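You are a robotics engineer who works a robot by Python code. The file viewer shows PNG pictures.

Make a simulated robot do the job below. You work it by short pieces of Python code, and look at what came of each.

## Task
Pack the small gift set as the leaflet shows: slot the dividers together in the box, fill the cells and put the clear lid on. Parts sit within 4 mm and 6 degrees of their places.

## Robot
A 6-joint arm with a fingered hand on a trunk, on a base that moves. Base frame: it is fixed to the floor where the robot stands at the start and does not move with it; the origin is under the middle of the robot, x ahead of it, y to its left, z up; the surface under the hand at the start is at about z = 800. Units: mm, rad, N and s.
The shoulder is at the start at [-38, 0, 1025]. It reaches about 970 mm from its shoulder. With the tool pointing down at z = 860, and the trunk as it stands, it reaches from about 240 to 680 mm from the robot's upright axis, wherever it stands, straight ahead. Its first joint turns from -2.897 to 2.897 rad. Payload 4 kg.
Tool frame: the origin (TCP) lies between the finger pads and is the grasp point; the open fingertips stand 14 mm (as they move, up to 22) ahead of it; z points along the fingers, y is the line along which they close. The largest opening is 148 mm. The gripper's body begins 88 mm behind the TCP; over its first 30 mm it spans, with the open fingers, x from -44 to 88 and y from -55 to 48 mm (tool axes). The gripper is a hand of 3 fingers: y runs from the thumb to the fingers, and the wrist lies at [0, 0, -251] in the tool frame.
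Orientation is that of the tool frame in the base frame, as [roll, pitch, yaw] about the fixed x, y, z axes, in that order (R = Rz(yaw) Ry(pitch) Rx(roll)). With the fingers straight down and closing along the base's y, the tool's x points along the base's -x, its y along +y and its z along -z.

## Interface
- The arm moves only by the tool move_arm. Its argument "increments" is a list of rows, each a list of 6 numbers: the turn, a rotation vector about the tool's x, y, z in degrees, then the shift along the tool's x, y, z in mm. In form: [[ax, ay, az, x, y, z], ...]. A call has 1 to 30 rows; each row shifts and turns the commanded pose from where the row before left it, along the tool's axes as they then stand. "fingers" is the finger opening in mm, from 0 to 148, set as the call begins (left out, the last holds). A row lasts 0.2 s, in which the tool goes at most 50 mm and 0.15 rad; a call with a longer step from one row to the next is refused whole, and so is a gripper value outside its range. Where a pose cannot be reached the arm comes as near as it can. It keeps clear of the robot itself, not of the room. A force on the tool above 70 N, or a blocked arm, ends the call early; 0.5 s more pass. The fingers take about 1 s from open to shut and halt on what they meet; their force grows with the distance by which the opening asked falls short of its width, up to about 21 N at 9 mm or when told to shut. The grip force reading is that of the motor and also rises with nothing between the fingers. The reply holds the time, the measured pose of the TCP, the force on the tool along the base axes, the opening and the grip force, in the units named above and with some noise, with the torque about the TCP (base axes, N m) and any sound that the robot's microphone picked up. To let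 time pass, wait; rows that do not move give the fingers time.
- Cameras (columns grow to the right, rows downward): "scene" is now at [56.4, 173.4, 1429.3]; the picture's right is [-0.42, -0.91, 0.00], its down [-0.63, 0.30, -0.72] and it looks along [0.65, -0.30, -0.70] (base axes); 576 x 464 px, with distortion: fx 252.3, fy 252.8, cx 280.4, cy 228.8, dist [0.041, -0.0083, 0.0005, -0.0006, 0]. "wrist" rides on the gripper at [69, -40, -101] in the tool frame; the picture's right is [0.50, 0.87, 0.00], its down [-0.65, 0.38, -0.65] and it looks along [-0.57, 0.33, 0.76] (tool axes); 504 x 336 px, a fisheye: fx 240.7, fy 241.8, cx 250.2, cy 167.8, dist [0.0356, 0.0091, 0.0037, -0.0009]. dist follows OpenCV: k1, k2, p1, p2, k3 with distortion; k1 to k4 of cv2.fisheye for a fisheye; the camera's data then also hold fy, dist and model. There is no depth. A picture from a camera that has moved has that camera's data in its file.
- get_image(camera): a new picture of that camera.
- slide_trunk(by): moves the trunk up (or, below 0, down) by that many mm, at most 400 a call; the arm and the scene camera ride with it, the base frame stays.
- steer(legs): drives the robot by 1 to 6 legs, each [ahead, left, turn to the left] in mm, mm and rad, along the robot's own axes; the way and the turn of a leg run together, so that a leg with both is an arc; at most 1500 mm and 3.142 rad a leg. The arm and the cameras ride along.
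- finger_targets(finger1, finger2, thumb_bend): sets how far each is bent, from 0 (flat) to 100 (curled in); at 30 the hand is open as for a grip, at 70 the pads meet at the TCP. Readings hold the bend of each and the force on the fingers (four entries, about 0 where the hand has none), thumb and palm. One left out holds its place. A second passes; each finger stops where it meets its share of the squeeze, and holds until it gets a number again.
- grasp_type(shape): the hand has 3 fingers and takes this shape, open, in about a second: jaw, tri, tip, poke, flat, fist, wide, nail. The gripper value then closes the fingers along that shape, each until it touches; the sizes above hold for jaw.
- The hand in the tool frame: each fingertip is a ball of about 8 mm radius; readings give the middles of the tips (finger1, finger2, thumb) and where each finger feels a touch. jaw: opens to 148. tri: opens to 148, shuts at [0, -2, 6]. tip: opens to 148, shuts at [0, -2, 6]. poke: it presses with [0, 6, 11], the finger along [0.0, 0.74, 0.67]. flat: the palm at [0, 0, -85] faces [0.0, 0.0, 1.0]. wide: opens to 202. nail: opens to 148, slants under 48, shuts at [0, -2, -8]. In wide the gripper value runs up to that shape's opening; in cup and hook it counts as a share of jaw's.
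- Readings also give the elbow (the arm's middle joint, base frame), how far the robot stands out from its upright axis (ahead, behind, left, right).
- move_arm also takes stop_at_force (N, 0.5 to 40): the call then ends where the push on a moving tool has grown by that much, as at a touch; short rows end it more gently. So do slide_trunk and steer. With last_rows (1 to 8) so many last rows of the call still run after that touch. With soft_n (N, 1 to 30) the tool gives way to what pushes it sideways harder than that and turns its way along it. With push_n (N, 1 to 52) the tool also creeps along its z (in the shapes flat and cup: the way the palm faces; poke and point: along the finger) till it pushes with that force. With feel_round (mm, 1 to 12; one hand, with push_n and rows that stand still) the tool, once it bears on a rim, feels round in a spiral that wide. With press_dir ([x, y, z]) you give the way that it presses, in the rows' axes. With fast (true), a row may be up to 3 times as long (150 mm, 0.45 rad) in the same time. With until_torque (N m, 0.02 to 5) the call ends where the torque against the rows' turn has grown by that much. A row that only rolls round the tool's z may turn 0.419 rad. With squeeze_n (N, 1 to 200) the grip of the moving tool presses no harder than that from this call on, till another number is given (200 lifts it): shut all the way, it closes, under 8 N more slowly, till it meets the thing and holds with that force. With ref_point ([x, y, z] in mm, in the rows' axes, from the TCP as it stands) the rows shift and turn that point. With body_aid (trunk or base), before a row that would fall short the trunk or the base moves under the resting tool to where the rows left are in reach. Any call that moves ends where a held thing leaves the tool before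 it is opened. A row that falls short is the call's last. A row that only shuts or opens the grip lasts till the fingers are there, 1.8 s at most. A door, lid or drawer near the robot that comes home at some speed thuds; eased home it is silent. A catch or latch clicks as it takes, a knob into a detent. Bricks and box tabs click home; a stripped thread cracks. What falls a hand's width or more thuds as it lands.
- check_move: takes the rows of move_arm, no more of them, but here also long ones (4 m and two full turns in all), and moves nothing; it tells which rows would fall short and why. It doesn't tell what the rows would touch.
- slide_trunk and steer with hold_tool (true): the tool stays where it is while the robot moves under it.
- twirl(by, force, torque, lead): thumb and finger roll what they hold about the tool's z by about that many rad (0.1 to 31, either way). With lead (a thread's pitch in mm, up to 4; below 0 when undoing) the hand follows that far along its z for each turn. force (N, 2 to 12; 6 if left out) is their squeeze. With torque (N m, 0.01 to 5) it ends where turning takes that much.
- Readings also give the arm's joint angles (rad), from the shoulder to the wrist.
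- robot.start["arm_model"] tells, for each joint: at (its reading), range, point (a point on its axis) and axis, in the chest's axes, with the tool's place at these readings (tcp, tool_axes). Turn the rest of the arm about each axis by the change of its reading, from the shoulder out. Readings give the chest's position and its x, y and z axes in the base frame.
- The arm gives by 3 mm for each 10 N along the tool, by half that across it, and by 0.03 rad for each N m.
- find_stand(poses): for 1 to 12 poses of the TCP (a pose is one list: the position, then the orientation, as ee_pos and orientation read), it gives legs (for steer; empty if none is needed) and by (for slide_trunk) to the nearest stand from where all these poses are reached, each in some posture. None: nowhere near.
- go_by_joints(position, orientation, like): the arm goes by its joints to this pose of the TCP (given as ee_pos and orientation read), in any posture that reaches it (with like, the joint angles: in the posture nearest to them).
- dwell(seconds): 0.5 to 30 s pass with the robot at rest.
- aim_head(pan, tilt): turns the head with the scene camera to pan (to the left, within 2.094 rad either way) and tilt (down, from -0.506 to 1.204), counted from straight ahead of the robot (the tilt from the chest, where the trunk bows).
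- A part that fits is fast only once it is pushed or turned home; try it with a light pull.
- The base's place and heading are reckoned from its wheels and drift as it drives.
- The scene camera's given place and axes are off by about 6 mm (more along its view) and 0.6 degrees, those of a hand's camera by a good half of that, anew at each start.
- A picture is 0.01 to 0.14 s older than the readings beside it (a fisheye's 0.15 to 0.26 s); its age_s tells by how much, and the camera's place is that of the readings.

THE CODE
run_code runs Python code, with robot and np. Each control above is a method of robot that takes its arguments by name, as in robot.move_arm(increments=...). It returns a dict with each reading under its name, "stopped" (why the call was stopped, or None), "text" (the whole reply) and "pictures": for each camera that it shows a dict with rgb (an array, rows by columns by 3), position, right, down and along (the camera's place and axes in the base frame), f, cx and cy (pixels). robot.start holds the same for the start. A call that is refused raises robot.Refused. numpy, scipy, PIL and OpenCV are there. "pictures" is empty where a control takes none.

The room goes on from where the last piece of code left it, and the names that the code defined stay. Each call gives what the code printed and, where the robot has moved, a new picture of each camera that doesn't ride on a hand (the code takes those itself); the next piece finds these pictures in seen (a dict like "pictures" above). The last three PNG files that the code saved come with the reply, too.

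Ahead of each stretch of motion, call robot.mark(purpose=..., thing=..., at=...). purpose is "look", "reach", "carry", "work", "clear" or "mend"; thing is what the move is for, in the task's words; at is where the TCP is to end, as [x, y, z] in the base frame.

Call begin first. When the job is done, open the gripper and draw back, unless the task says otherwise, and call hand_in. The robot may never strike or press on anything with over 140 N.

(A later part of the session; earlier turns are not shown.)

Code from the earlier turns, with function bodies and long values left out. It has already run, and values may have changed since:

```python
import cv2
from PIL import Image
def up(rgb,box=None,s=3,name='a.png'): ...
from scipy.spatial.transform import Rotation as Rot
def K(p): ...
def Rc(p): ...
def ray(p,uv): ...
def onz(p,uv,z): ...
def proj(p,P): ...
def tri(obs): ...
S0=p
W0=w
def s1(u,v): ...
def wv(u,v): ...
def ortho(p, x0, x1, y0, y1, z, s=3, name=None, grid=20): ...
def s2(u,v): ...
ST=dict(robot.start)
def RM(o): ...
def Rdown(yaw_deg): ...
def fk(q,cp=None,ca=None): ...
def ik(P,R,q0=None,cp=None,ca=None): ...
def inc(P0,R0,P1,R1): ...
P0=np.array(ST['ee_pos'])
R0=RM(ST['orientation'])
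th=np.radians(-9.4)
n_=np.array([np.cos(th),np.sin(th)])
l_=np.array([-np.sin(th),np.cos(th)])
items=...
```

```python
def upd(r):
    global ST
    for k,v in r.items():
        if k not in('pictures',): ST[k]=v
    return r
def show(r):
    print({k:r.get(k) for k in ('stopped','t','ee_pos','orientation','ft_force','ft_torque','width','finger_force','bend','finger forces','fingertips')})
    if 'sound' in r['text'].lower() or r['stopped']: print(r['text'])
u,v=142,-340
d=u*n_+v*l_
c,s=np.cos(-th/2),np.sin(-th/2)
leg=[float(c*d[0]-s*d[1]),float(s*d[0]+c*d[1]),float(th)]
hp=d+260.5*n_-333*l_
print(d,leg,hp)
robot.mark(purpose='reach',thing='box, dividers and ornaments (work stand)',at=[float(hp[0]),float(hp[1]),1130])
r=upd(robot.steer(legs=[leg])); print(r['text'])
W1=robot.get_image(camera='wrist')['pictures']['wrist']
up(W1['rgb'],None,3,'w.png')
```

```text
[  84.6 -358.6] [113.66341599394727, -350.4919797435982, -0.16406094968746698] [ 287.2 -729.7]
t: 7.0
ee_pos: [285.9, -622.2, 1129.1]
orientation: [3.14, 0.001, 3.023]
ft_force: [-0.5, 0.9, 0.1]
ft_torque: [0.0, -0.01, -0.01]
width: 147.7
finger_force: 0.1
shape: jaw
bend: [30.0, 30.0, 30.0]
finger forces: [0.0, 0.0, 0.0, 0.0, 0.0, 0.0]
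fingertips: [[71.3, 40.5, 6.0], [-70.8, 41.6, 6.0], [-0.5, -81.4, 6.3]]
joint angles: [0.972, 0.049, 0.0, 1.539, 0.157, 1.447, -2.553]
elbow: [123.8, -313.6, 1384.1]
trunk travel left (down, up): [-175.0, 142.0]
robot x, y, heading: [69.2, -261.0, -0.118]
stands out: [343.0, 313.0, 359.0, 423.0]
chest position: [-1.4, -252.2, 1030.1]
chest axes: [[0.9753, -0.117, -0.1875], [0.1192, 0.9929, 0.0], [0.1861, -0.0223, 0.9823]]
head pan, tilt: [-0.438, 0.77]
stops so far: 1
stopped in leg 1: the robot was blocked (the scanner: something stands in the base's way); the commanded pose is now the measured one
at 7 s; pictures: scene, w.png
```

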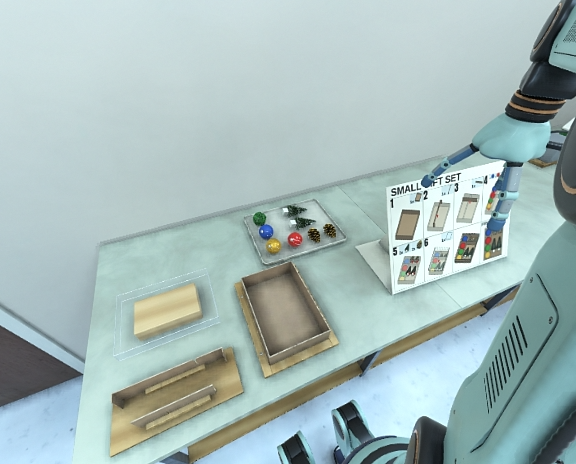

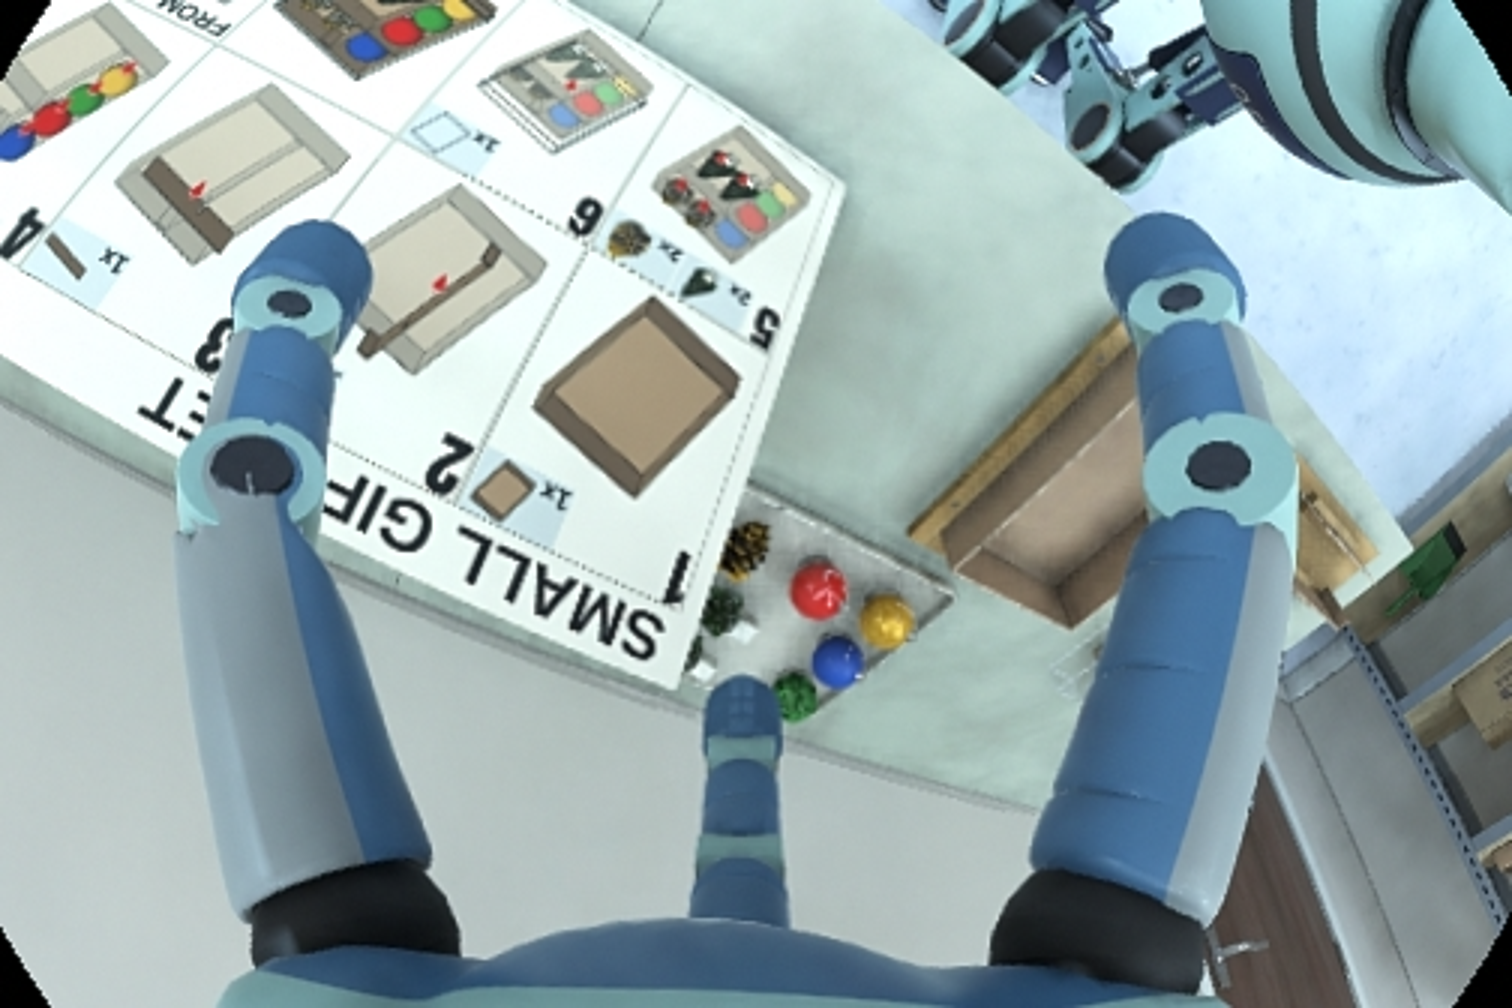

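```python
S1=seen['scene']
up(S1['rgb'],(375,150,525,300),7,'s2.png')
def w3(u,v): return ((u+.5)/3-.5,(v+.5)/3-.5)
TL,e=tri([(S1,(386.5,184)),(W1,w3(675,690))]);print(TL,e)
BL,e=tri([(S1,(392,294)),(W1,w3(845,183))]);print(BL,e)
BR=onz(S1,(507.5,255),BL[2])[0];print(BR)
def rect(p,O,ex,ey,wd,ht,s,name=None):
    a=np.arange(-10,wd,1/s);b=np.arange(-10,ht,1/s);A,B=np.meshgrid(a,b)
    P=O+A.reshape(-1,1)*ex+B.reshape(-1,1)*ey
    uv=proj(p,P).astype(np.float32).reshape(*A.shape,2)
    im=cv2.remap(p['rgb'],uv[...,0],uv[...,1],cv2.INTER_CUBIC)
    if name: Image.fromarray(im).save(name)
    return im
ey=(BL-TL)/np.linalg.norm(BL-TL);ex=BR-BL;print(np.linalg.norm(ex),np.linalg.norm(BL-TL));ex-=ey*(ex@ey);ex/=np.linalg.norm(ex)
LF=(TL,ex,ey)
rect(W1,TL,ex,ey,430,320,3.3,'l1.png');rect(S1,TL,ex,ey,430,320,3.3,'l2.png');
```

```text
[ 444.5 -589.5 1071.7] [array([0.3, 2.3]), array([-2. ,  4.4])]
[ 300.1 -557.5  811. ] [array([0.5, 0.6]), array([-0.4,  1. ])]
[ 211.5 -970.6  811. ]
422.486206511463 299.7330495407512
at 7 s; pictures: s2.png, l1.png, l2.png
```

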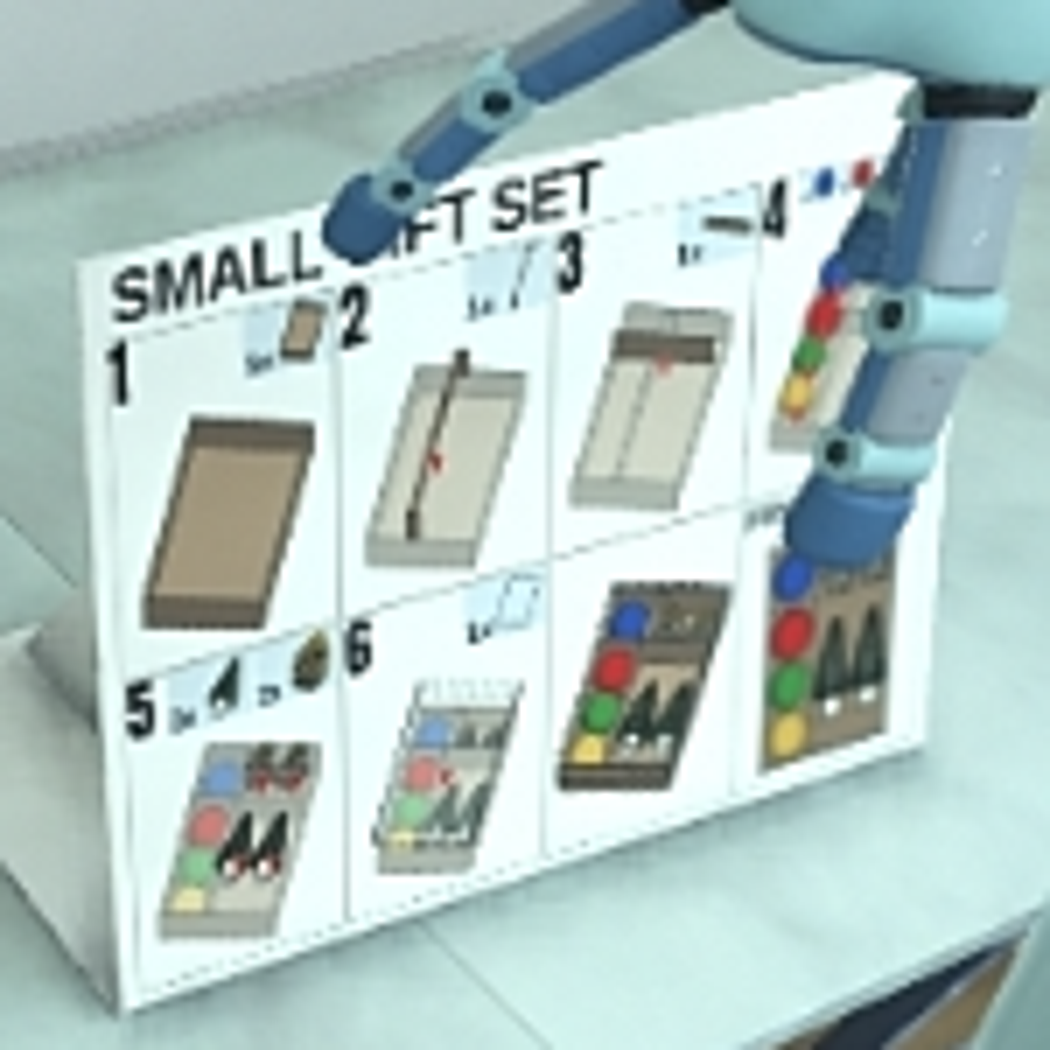

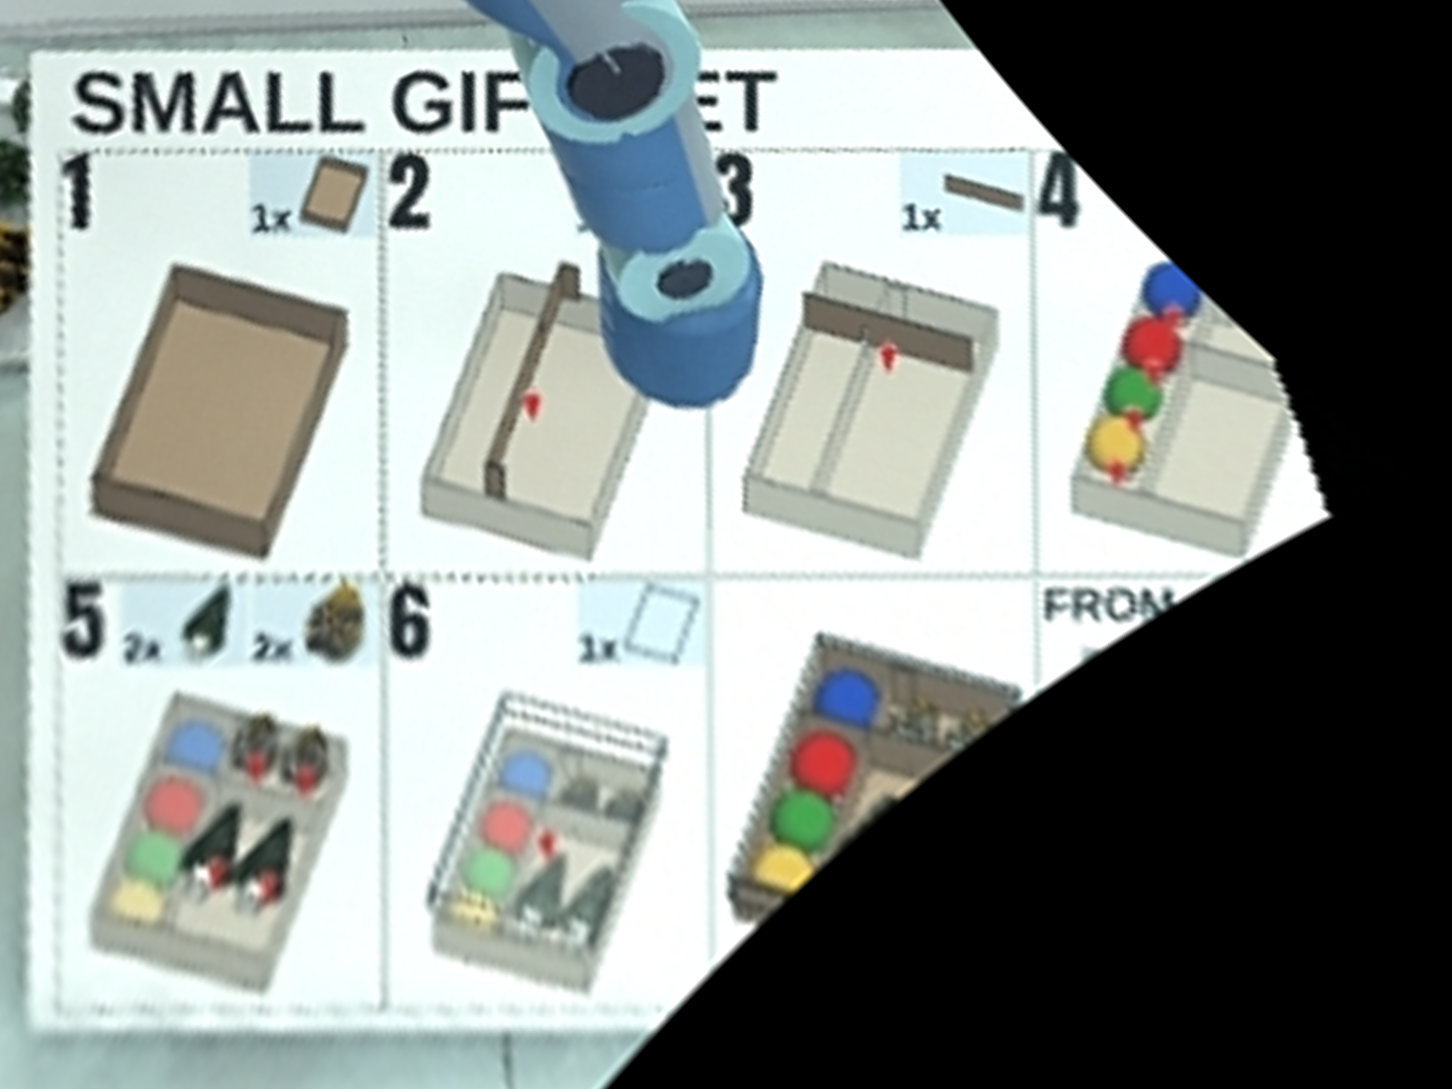

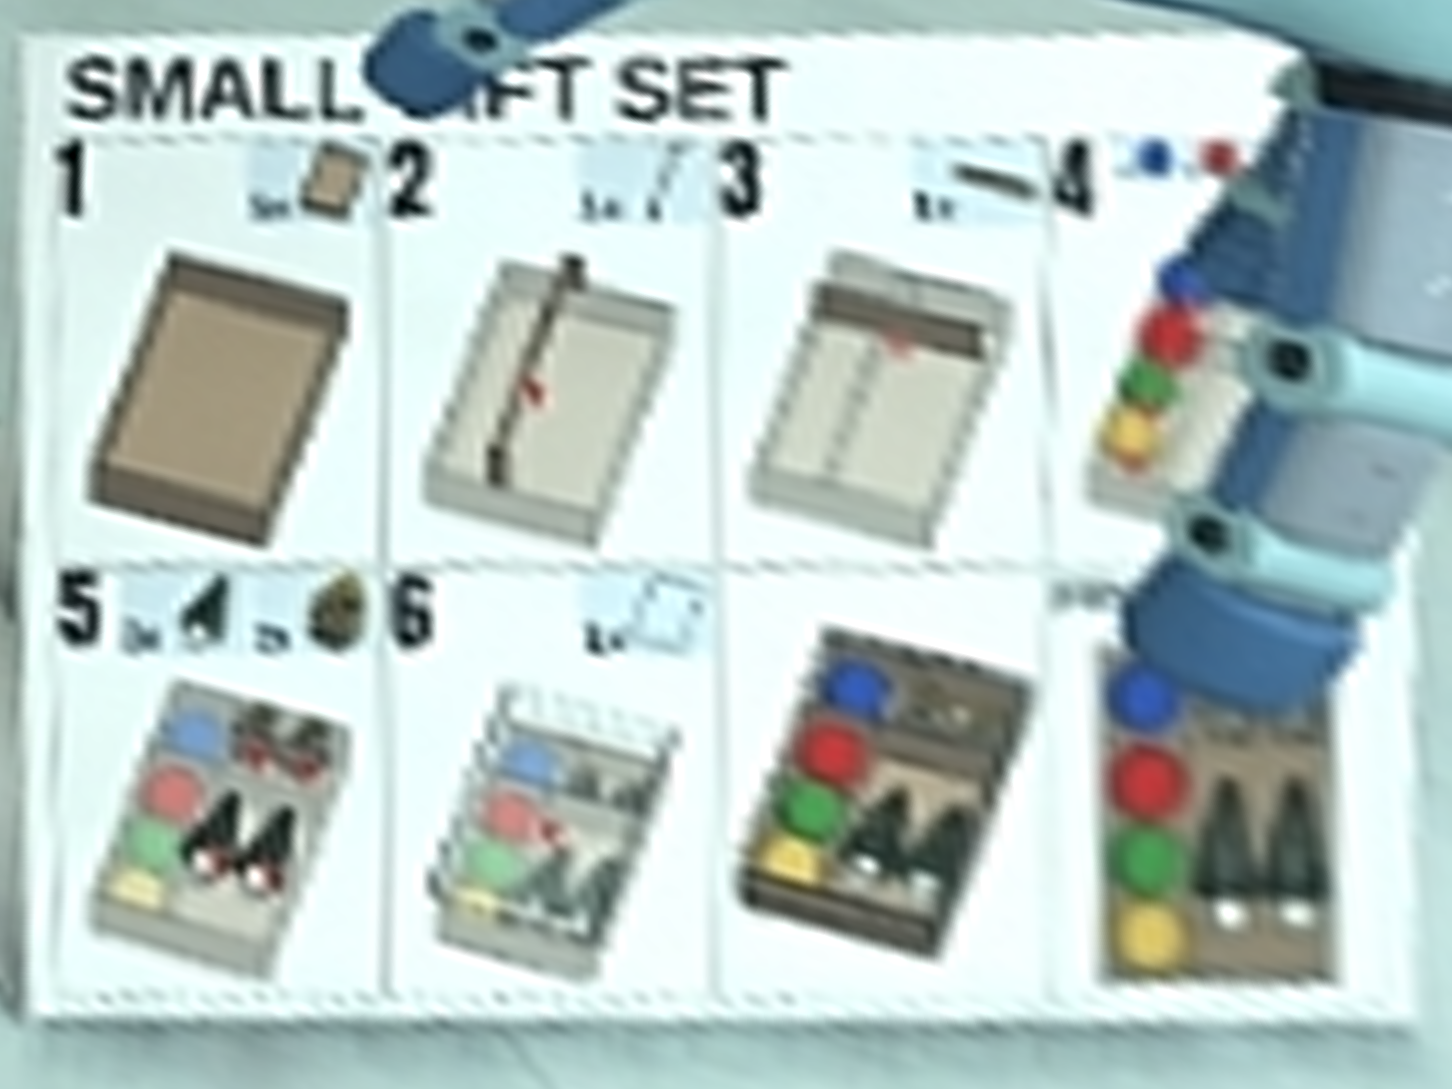

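```python
from scipy.spatial.transform import Slerp
CMD=[np.array(ST['ee_pos']),RM(ST['orientation'])]
def sync():
    CMD[0]=np.array(ST['ee_pos'],float);CMD[1]=RM(ST['orientation'])
def plan(wps,vmax=42,wmax=0.135,blend=35,start=None,ease=True):
    P0,R0=start or CMD
    Ps=[np.array(P0,float)];Rs=[R0]
    for wp in wps:
        Ps.append(np.array(wp[0],float));Rs.append(Rs[-1] if wp[1] is None else wp[1])
    # dense polyline in 'row time'
    dP=[];dR=[];T=[0.]
    for i in range(len(Ps)-1):
        L=np.linalg.norm(Ps[i+1]-Ps[i]);A=Rot.from_matrix(Rs[i].T@Rs[i+1]).magnitude()
        vm=wps[i][2] if len(wps[i])>2 else vmax
        T.append(T[-1]+max(L/vm,A/wmax,1e-3))
    T=np.array(T);n=max(int(T[-1]*20),20);t=np.linspace(0,T[-1],n+1)
    P=np.array([np.interp(t,T,[p[k] for p in Ps]) for k in range(3)]).T
    Q=Slerp(T,Rot.from_matrix(np.array(Rs)))(np.clip(t,0,T[-1]))
    if blend and len(Ps)>2:
        h=int(blend/vmax*20/2)
        if h>0:
            Pn=P.copy()
            for i in range(n+1):
                k=min(h,i,n-i);Pn[i]=P[i-k:i+k+1].mean(0)
            P=Pn
    ta=min(1.5,T[-1]) if ease else 0
    N=int(np.ceil(T[-1]+ta-1e-6));N=max(N,1);ts=np.arange(1,N+1)*(T[-1]+ta)/N;Tt=T[-1]+ta
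    def sfun(x):
        if ta==0: return x
        if x<ta: return x*x/(2*ta)
        if x>Tt-ta: return T[-1]-(Tt-x)**2/(2*ta)
        return x-ta/2
    out=[]
    for x in ts:
        f=np.clip(sfun(x)/T[-1]*n,0,n);i=min(int(f),n-1);a=f-i
        out.append((P[i]*(1-a)+P[i+1]*a,(Q[i]*Rot.from_rotvec(a*(Q[i].inv()*Q[i+1]).as_rotvec())).as_matrix()))
    out[-1]=(Ps[-1],Rs[-1])
    return out
def rows_of(poses,start=None):
    P,R=start or CMD;rows=[]
    for p_,r_ in poses:
        rows.append([float(x) for x in inc(P,R,p_,r_)]);P,R=p_,r_
    return rows
def go(wps,vmax=42,wmax=0.135,blend=35,ease=True,still=0,quiet=False,**kw):
    poses=plan(wps,vmax,wmax,blend,ease=ease) if wps else []
    poses+= [poses[-1] if poses else (CMD[0],CMD[1])]*still
    r=None
    while poses:
        ch,poses=poses[:30],poses[30:]
        r=upd(robot.move_arm(increments=rows_of(ch),**kw))
        CMD[0],CMD[1]=ch[-1][0].copy(),ch[-1][1].copy()
        if 'commanded pose is now' in r['text'] or r['stopped']:
            sync();break
    if not quiet: show(r)
    return r
def chk(wps,**kw):
    ps=plan(wps,**kw);rows=rows_of(ps[:30]);print(len(ps),robot.check_move(increments=rows)['text'])
def wimg(n=1):
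    ps=[robot.get_image(camera='wrist')['pictures']['wrist'] for _ in range(n)]
    return avg(ps)
def simg(n=1):
    return avg([robot.get_image(camera='scene')['pictures']['scene'] for _ in range(n)])
def avg(ps):
    p=dict(ps[-1]);p['rgb']=np.mean([q['rgb'].astype(float) for q in ps],0).round().astype(np.uint8)
    for k in('position','right','down','along'): p[k]=np.mean([q[k] for q in ps],0)
    return p
def mark(purpose,thing,at): robot.mark(purpose=purpose,thing=thing,at=[float(x) for x in at])
S1=simg(4);W1=wimg(4)
pan=TL+ex*360+ey*240;print(pan)
az=np.radians(-45);el=np.radians(55)
cam=pan+280*np.array([-np.cos(el)*np.cos(az),-np.cos(el)*np.sin(az),np.sin(el)])
Rl=Rdown(-75);Pl=cam-Rl@np.array([69,-40,-101]);print(Pl)
N=np.cross(ey,ex);N*=np.sign(N[2]);print(N,[(Pl+Rl@np.array(t)-pan)@N for t in ST['fingertips']])
chk([(Pl,Rl)])
```

```text
[ 252.8 -915.7  861.9]
[ 195.7 -858.5  990.2]
[-0.9  0.2  0.5] [np.float64(116.25489279681585), np.float64(59.05500955358647), np.float64(182.02321395466362)]
11 every row is in reach
fingertips at the last pose, as now bent (base frame): [[216.0, -779.0, 984.0], [253.0, -916.0, 984.0], [116.0, -879.0, 984.0]]
at 7 s; pictures: scene
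```

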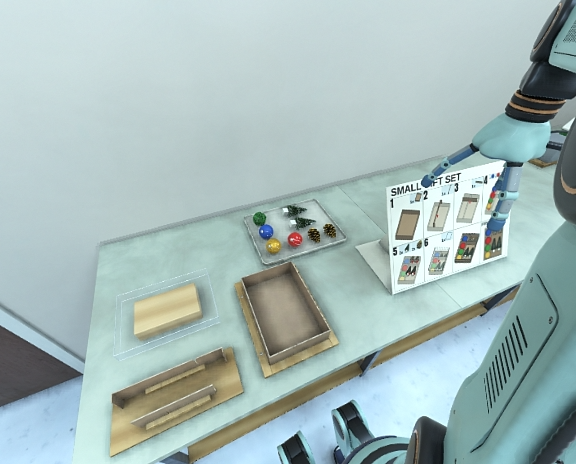

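```python
mark('look','leaflet',Pl)
r=go([(Pl,Rl)])
import time
W2=wimg(1);W2=wimg(6)
up(W2['rgb'],None,3,'w.png')
rect(W2,TL+ex*210+ey*30,ex,ey,215,280,4.2,'l1.png');
```

```text
{'stopped': None, 't': 9.5, 'ee_pos': [194.2, -858.3, 990.9], 'orientation': [-3.141, -0.005, 1.833], 'ft_force': [-0.5, -0.6, 0.2], 'ft_torque': [0.0, -0.03, -0.03], 'width': 147.7, 'finger_force': 0.1, 'bend': [30.0, 30.0, 30.0], 'finger forces': [0.0, 0.0, 0.1, 0.1, 0.0, 0.1], 'fingertips': [[71.3, 40.5, 6.0], [-70.8, 41.6, 6.0], [-0.5, -81.4, 6.3]]}
at 10 s; pictures: scene, w.png, l1.png
```

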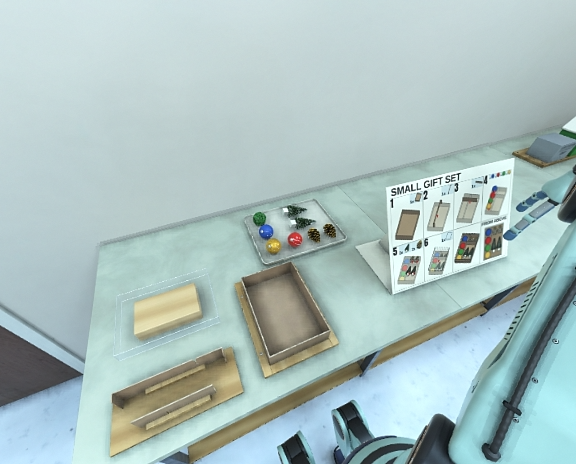

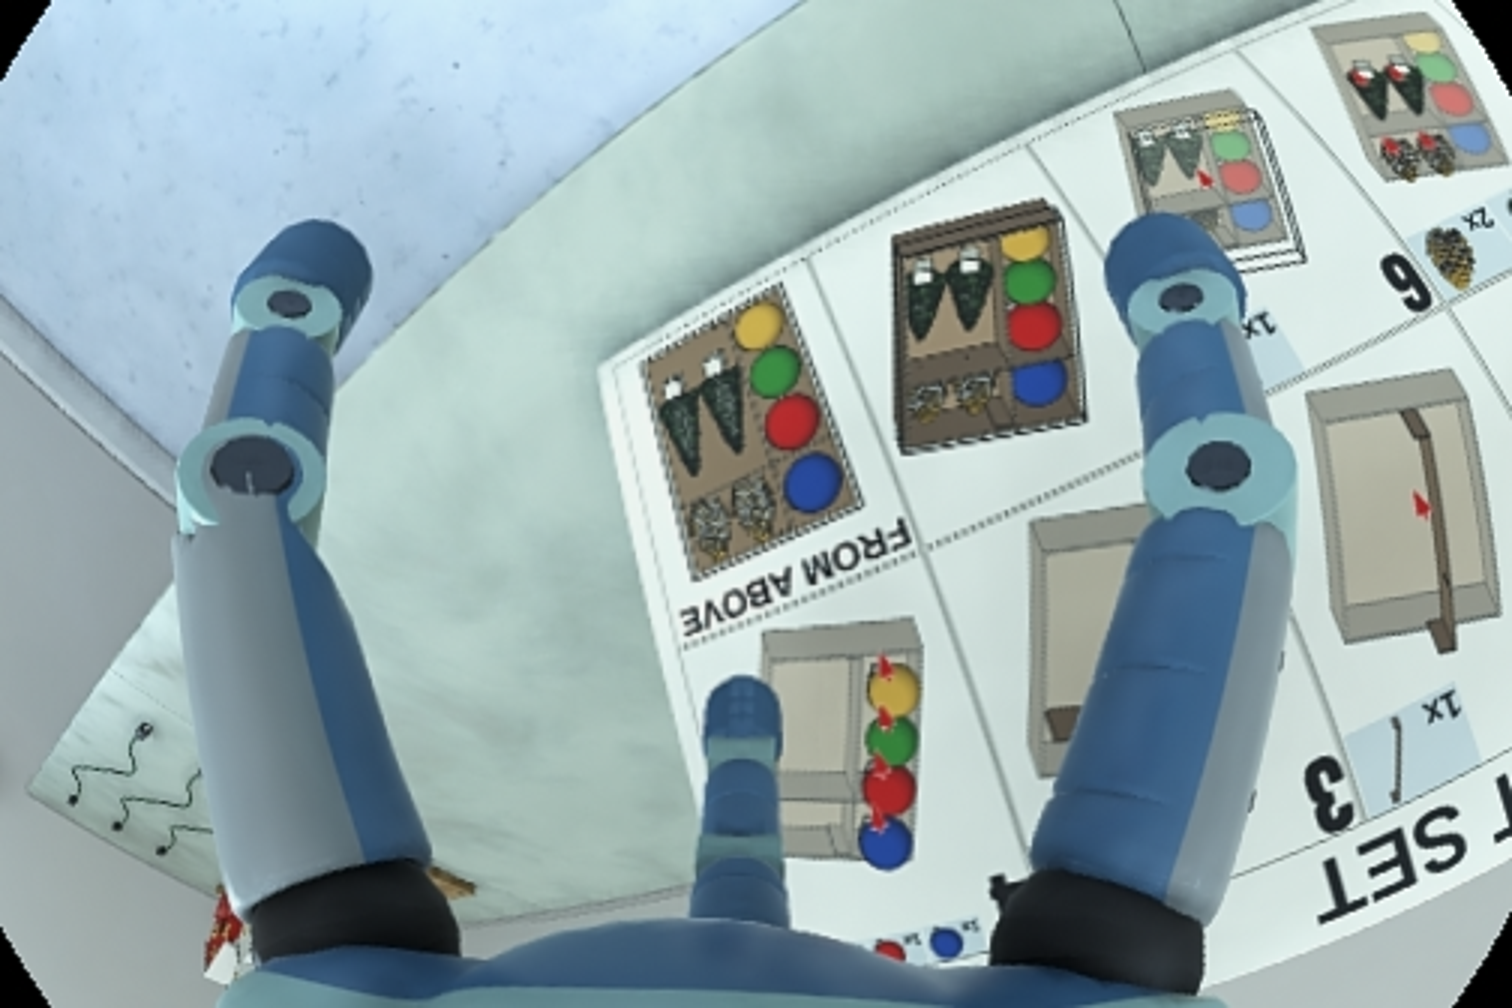

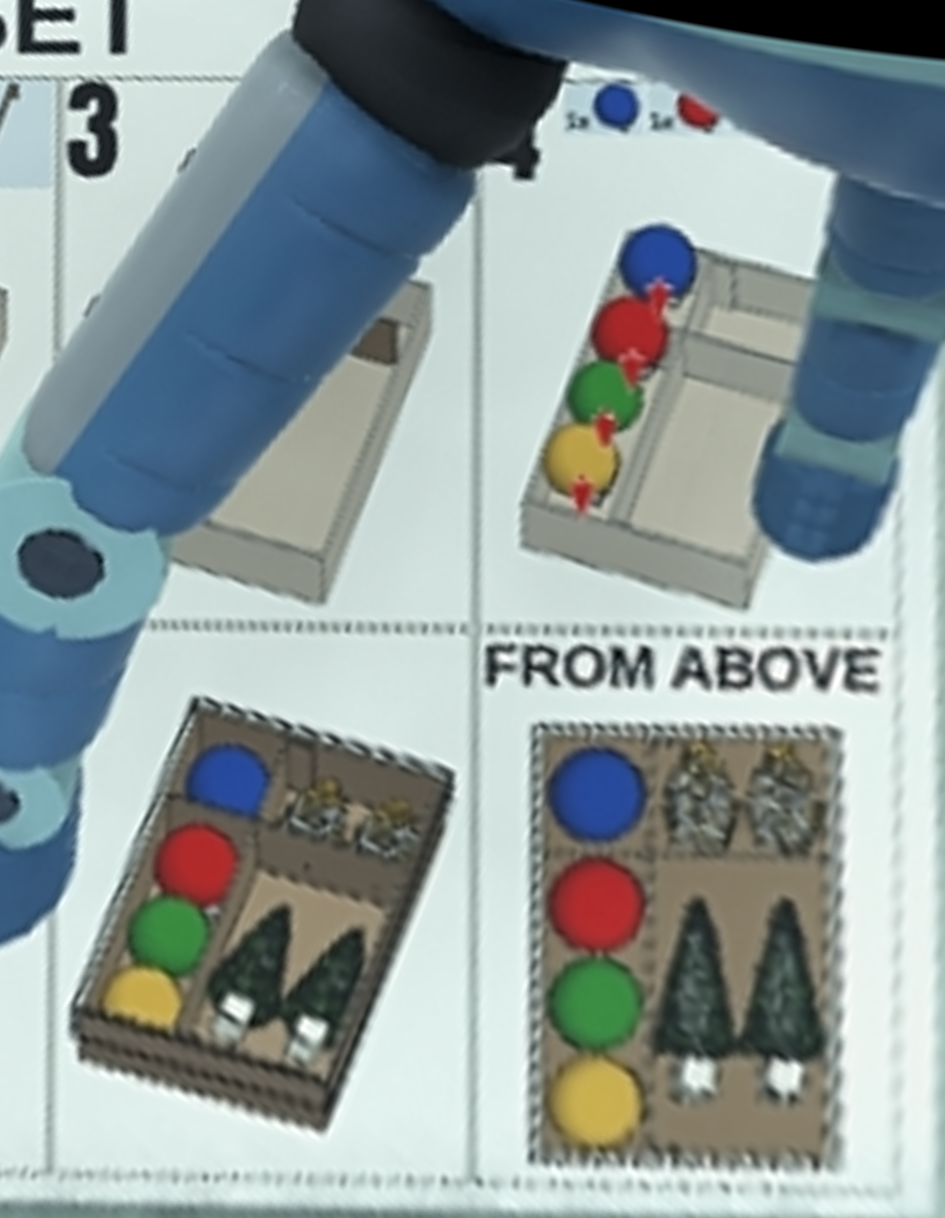

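```python
S2=simg(6)
im=rect(W2,TL+ex*330+ey*195,ex,ey,80,115,10)
g=cv2.convertScaleAbs(im,alpha=1.4,beta=0);Image.fromarray(g).save('l1.png')
def ortho2(p,C,ang,a0,a1,b0,b1,z,s=4,name=None,grid=20,gain=1):
    # frame at C turned by ang(deg): a=ahead (up in picture), b=left
    t=np.radians(ang);ea=np.array([np.cos(t),np.sin(t)]);eb=np.array([-np.sin(t),np.cos(t)])
    xs=np.arange(a1,a0,-1/s); ys=np.arange(b1,b0,-1/s)
    Y,X=np.meshgrid(ys,xs)
    XY=np.array(C[:2])+X.reshape(-1,1)*ea+Y.reshape(-1,1)*eb
    uv=proj(p,np.c_[XY,np.full(X.size,z)]).astype(np.float32).reshape(*X.shape,2)
    im=np.ascontiguousarray(cv2.remap(p['rgb'],uv[...,0],uv[...,1],cv2.INTER_CUBIC))
    if gain!=1: im=cv2.convertScaleAbs(im,alpha=gain)
    if grid:
        for x in range(int(np.ceil(a0/grid))*grid,int(a1),grid):
            r=int(round((a1-x)*s)); cv2.putText(im,str(x),(2,r+4),0,0.4,(255,0,0),1)
            for y in range(int(np.ceil(b0/grid))*grid,int(b1),grid):
                c=int(round((b1-y)*s)); cv2.circle(im,(c,r),1,(255,0,255),-1)
        for y in range(int(np.ceil(b0/grid))*grid,int(b1),grid):
            c=int(round((b1-y)*s)); cv2.putText(im,str(y),(c-12,12),0,0.4,(255,0,0),1)
    if name: Image.fromarray(im).save(name)
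    return im
up(S2['rgb'],(95,255,255,464),6,'s1.png')
up(S2['rgb'],(225,190,365,390),6,'s2.png')
```

```text
at 10 s; pictures: l1.png, s1.png, s2.png
```

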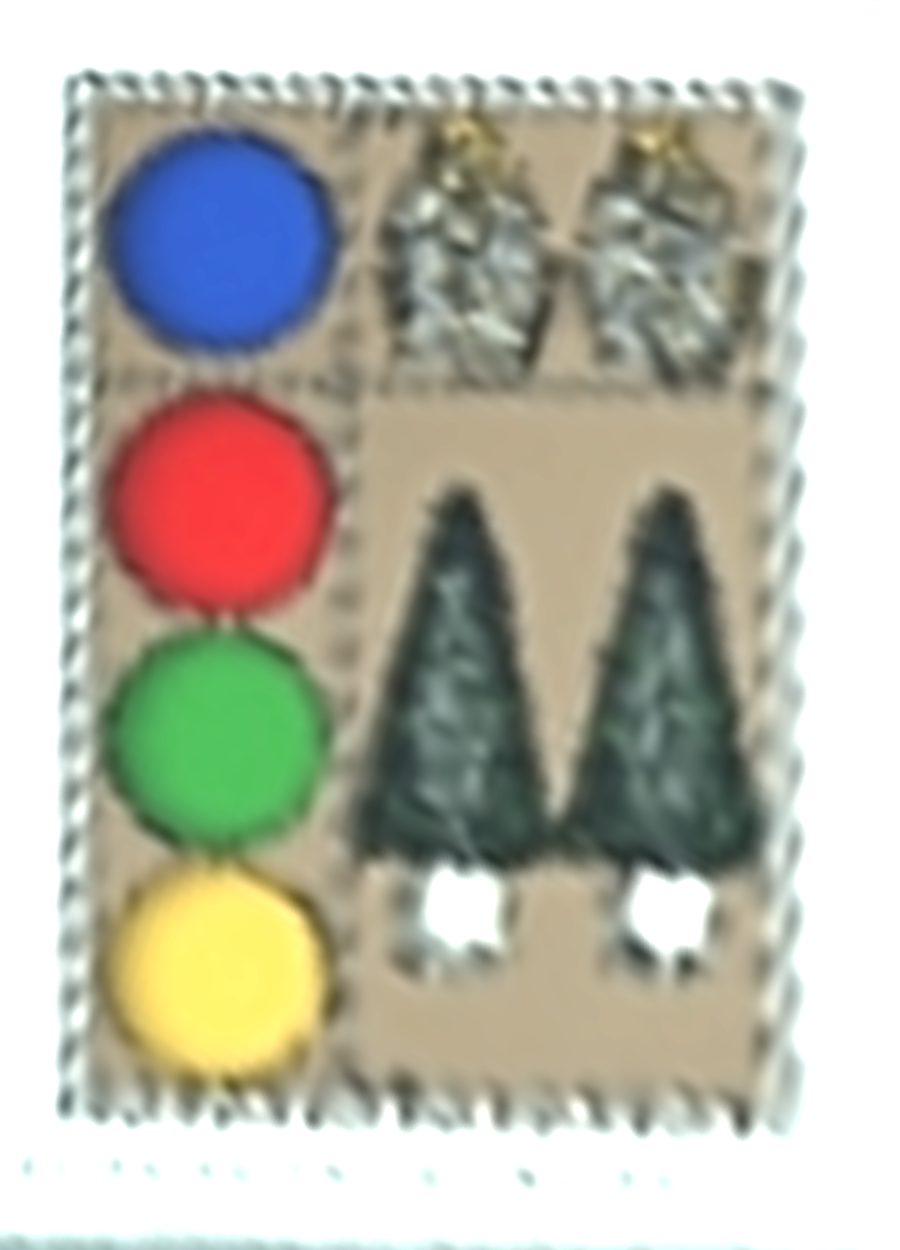

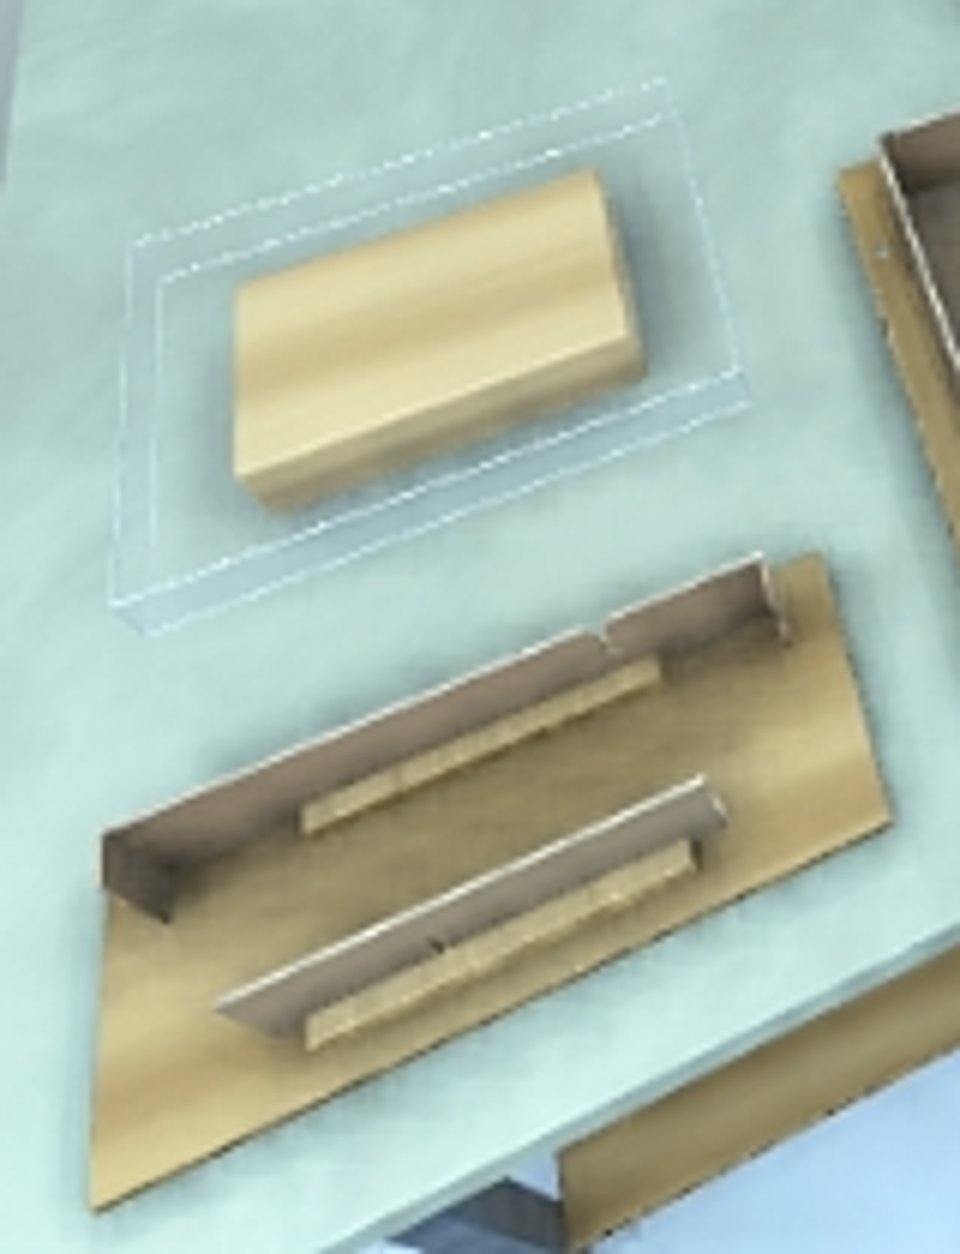

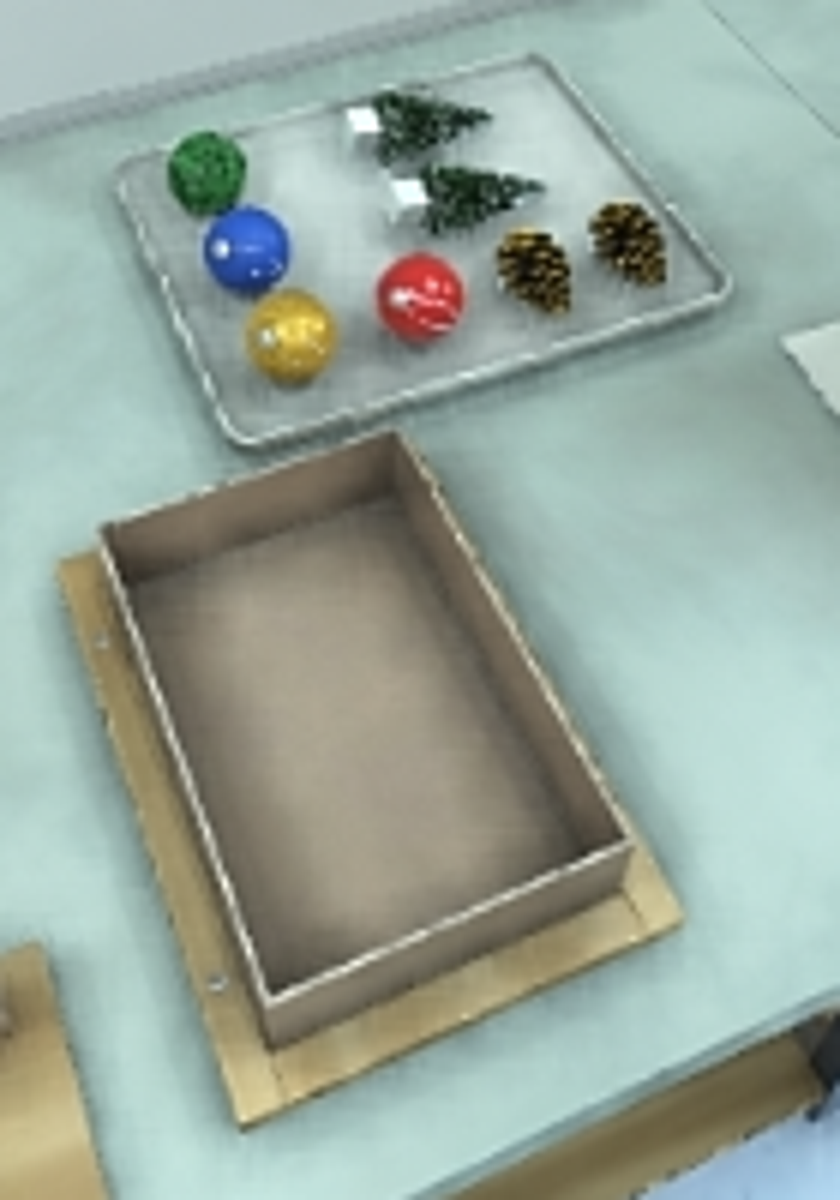

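```python
def a6(u,v,x0,y0,s=6): return (x0+(u+.5)/s-.5,y0+(v+.5)/s-.5)
pr={'long L':((226,681),a6(104,833,95,255)),'long R':((599,596),a6(762,555,95,255)),'short L':((312,768),a6(215,1005,95,255)),'short R':((583,701),a6(703,777,95,255)),
'lid NL':((190,582),a6(111,604,95,255)),'lid NR':((558,499),a6(741,371,95,255)),'lid FL':((155,397),a6(133,246,95,255)),'lid FR':((478,338),a6(668,80,95,255)),
'box NL':((793,645),a6(273,1000,225,190)),'box NR':((1031,587),a6(632,841,225,190)),'box FR':((838,340),a6(397,432,225,190)),'box FL':((634,383),a6(102,529,225,190)),
'rackNL':((226,886),a6(92,1210,95,255)),'rackNR':((677,768),a6(891,821,95,255))}
for k,(a,b) in pr.items(): print(k,*tri([(S0,s1(*a)),(S2,b)]))
Rg=Rdown(-99)
V1=np.array([385,-190,985.])
wps=[((275,-560,1020),Rdown(-88)),(V1,Rg)]
chk(wps,blend=120)
```

```text
long L [425.1 100.9 870.9] [array([0.3, 0.4]), array([-0.4, -0.5])]
long R [ 393.3 -102.9  866.9] [array([0. , 0.1]), array([-0.1, -0.1])]
short L [361.   79.1 870.1] [array([0.4, 0.5]), array([-0.5, -0.6])]
short R [339.4 -60.7 867.3] [array([0.2, 0.2]), array([-0.2, -0.3])]
lid NL [506.8  96.  855.5] [array([0. , 0.1]), array([-0.1, -0.1])]
lid NR [ 468.5 -122.4  858.7] [array([0.3, 0.4]), array([-0.4, -0.5])]
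lid FL [656.1  70.2 859. ] [array([0.1, 0.1]), array([-0.1, -0.1])]
lid FR [ 622.4 -147.9  855.3] [array([0. , 0.1]), array([-0. , -0.1])]
box NL [ 324.2 -182.2  862.4] [array([0.2, 0.2]), array([-0.3, -0.3])]
box NR [ 301.3 -326.8  860.5] [array([0.3, 0.2]), array([-0.3, -0.2])]
box FR [ 505.2 -355.6  869.6] [array([0., 0.]), array([-0., -0.])]
box FL [ 535.5 -217.2  860.2] [array([-0., -0.]), array([0. , 0.1])]
rackNL [348.7 132.8 818.2] [array([0.3, 0.4]), array([-0.4, -0.5])]
rackNR [ 310.7 -107.9  812.6] [array([0.1, 0.1]), array([-0.2, -0.2])]
19 every row is in reach
fingertips at the last pose, as now bent (base frame): [[437.0, -126.0, 978.0], [414.0, -266.0, 978.0], [304.0, -177.0, 978.0]]
at 10 s; pictures: scene
```

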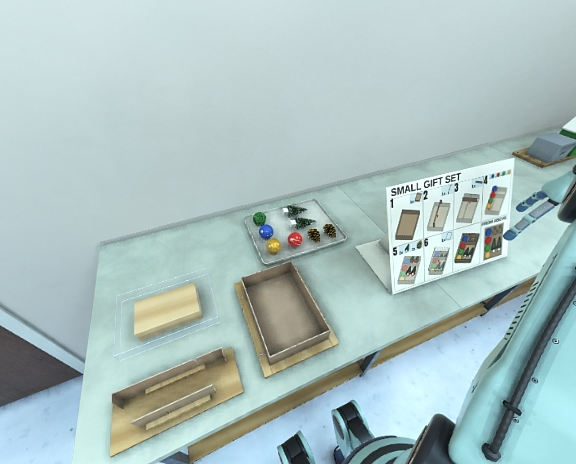

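```python
mark('reach','long divider',V1)
r=go(wps,blend=120)
W3=wimg(1);W3=wimg(6)
up(W3['rgb'],None,3,'w.png')
ortho2(W3,(415,-270),-9.4,-130,130,-100,100,860,4.5,'o1.png');
```

```text
{'stopped': None, 't': 13.8, 'ee_pos': [384.3, -188.1, 985.5], 'orientation': [3.141, -0.001, 1.414], 'ft_force': [-0.2, 0.4, -0.1], 'ft_torque': [-0.01, 0.0, -0.01], 'width': 147.7, 'finger_force': 0.0, 'bend': [30.0, 30.0, 30.0], 'finger forces': [0.0, 0.0, 0.0, 0.1, 0.0, 0.0], 'fingertips': [[71.3, 40.5, 6.0], [-70.8, 41.6, 6.0], [-0.5, -81.4, 6.3]]}
at 14 s; pictures: scene, w.png, o1.png
```

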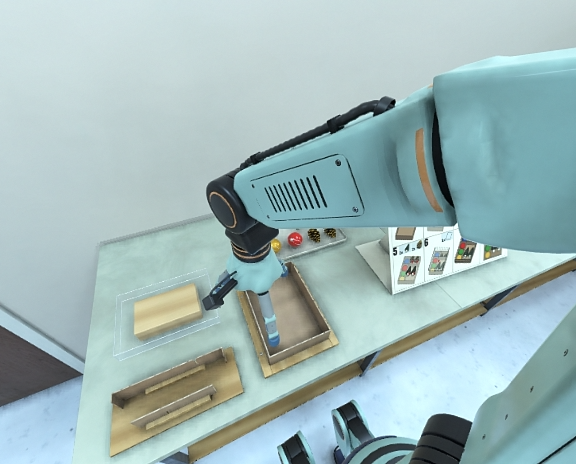

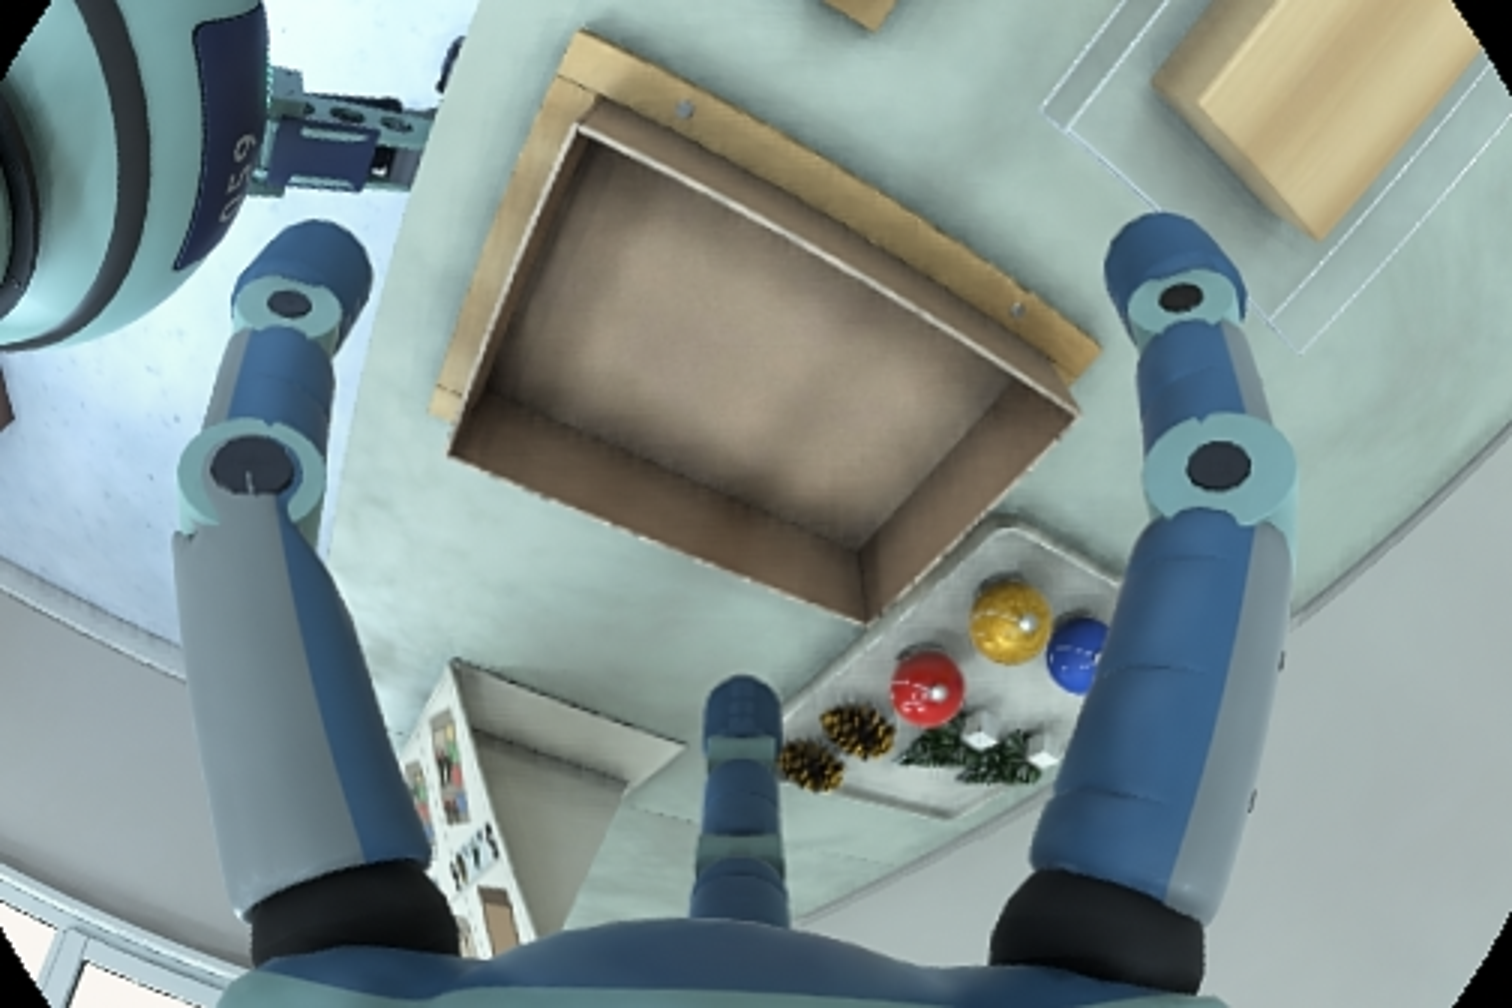

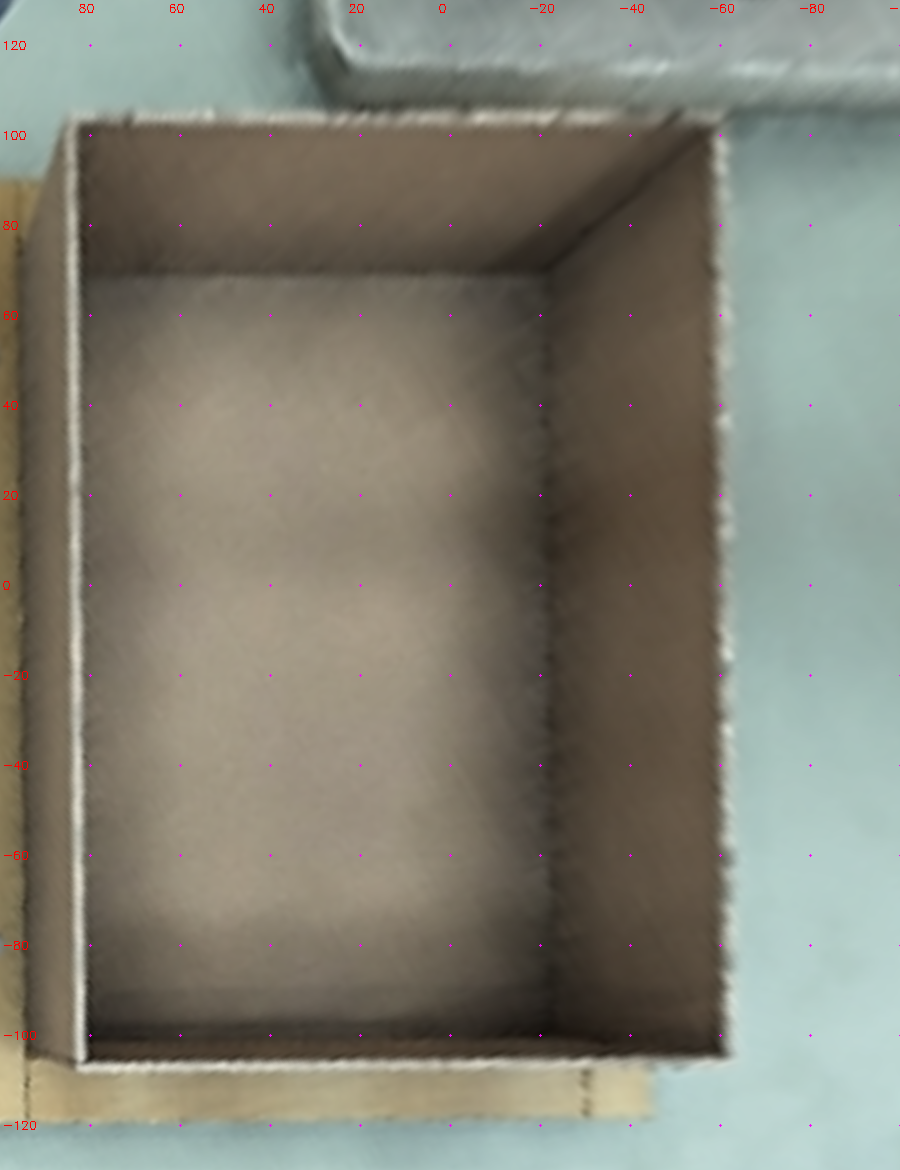

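```python
V2=np.array([408,32,965.])
mark('reach','long divider',V2)
chk([(V2,Rg)])
r=go([(V2,Rg)])
W4=wimg(1);W4=wimg(6)
up(W4['rgb'],None,3,'w.png')
ortho2(W4,(409,-1),-9.4,-100,60,-130,130,865,5,'o1.png');
```

```text
7 every row is in reach
fingertips at the last pose, as now bent (base frame): [[460.0, 96.0, 957.0], [438.0, -44.0, 958.0], [327.0, 45.0, 957.0]]
{'stopped': None, 't': 15.6, 'ee_pos': [408.5, 31.4, 964.2], 'orientation': [3.141, -0.001, 1.414], 'ft_force': [0.0, 0.7, -0.1], 'ft_torque': [0.01, 0.02, -0.03], 'width': 147.7, 'finger_force': 0.1, 'bend': [30.0, 30.0, 30.0], 'finger forces': [0.0, 0.0, 0.0, 0.0, 0.2, 0.1], 'fingertips': [[71.3, 40.5, 6.0], [-70.8, 41.6, 6.0], [-0.5, -81.4, 6.3]]}
at 16 s; pictures: scene, w.png, o1.png
```

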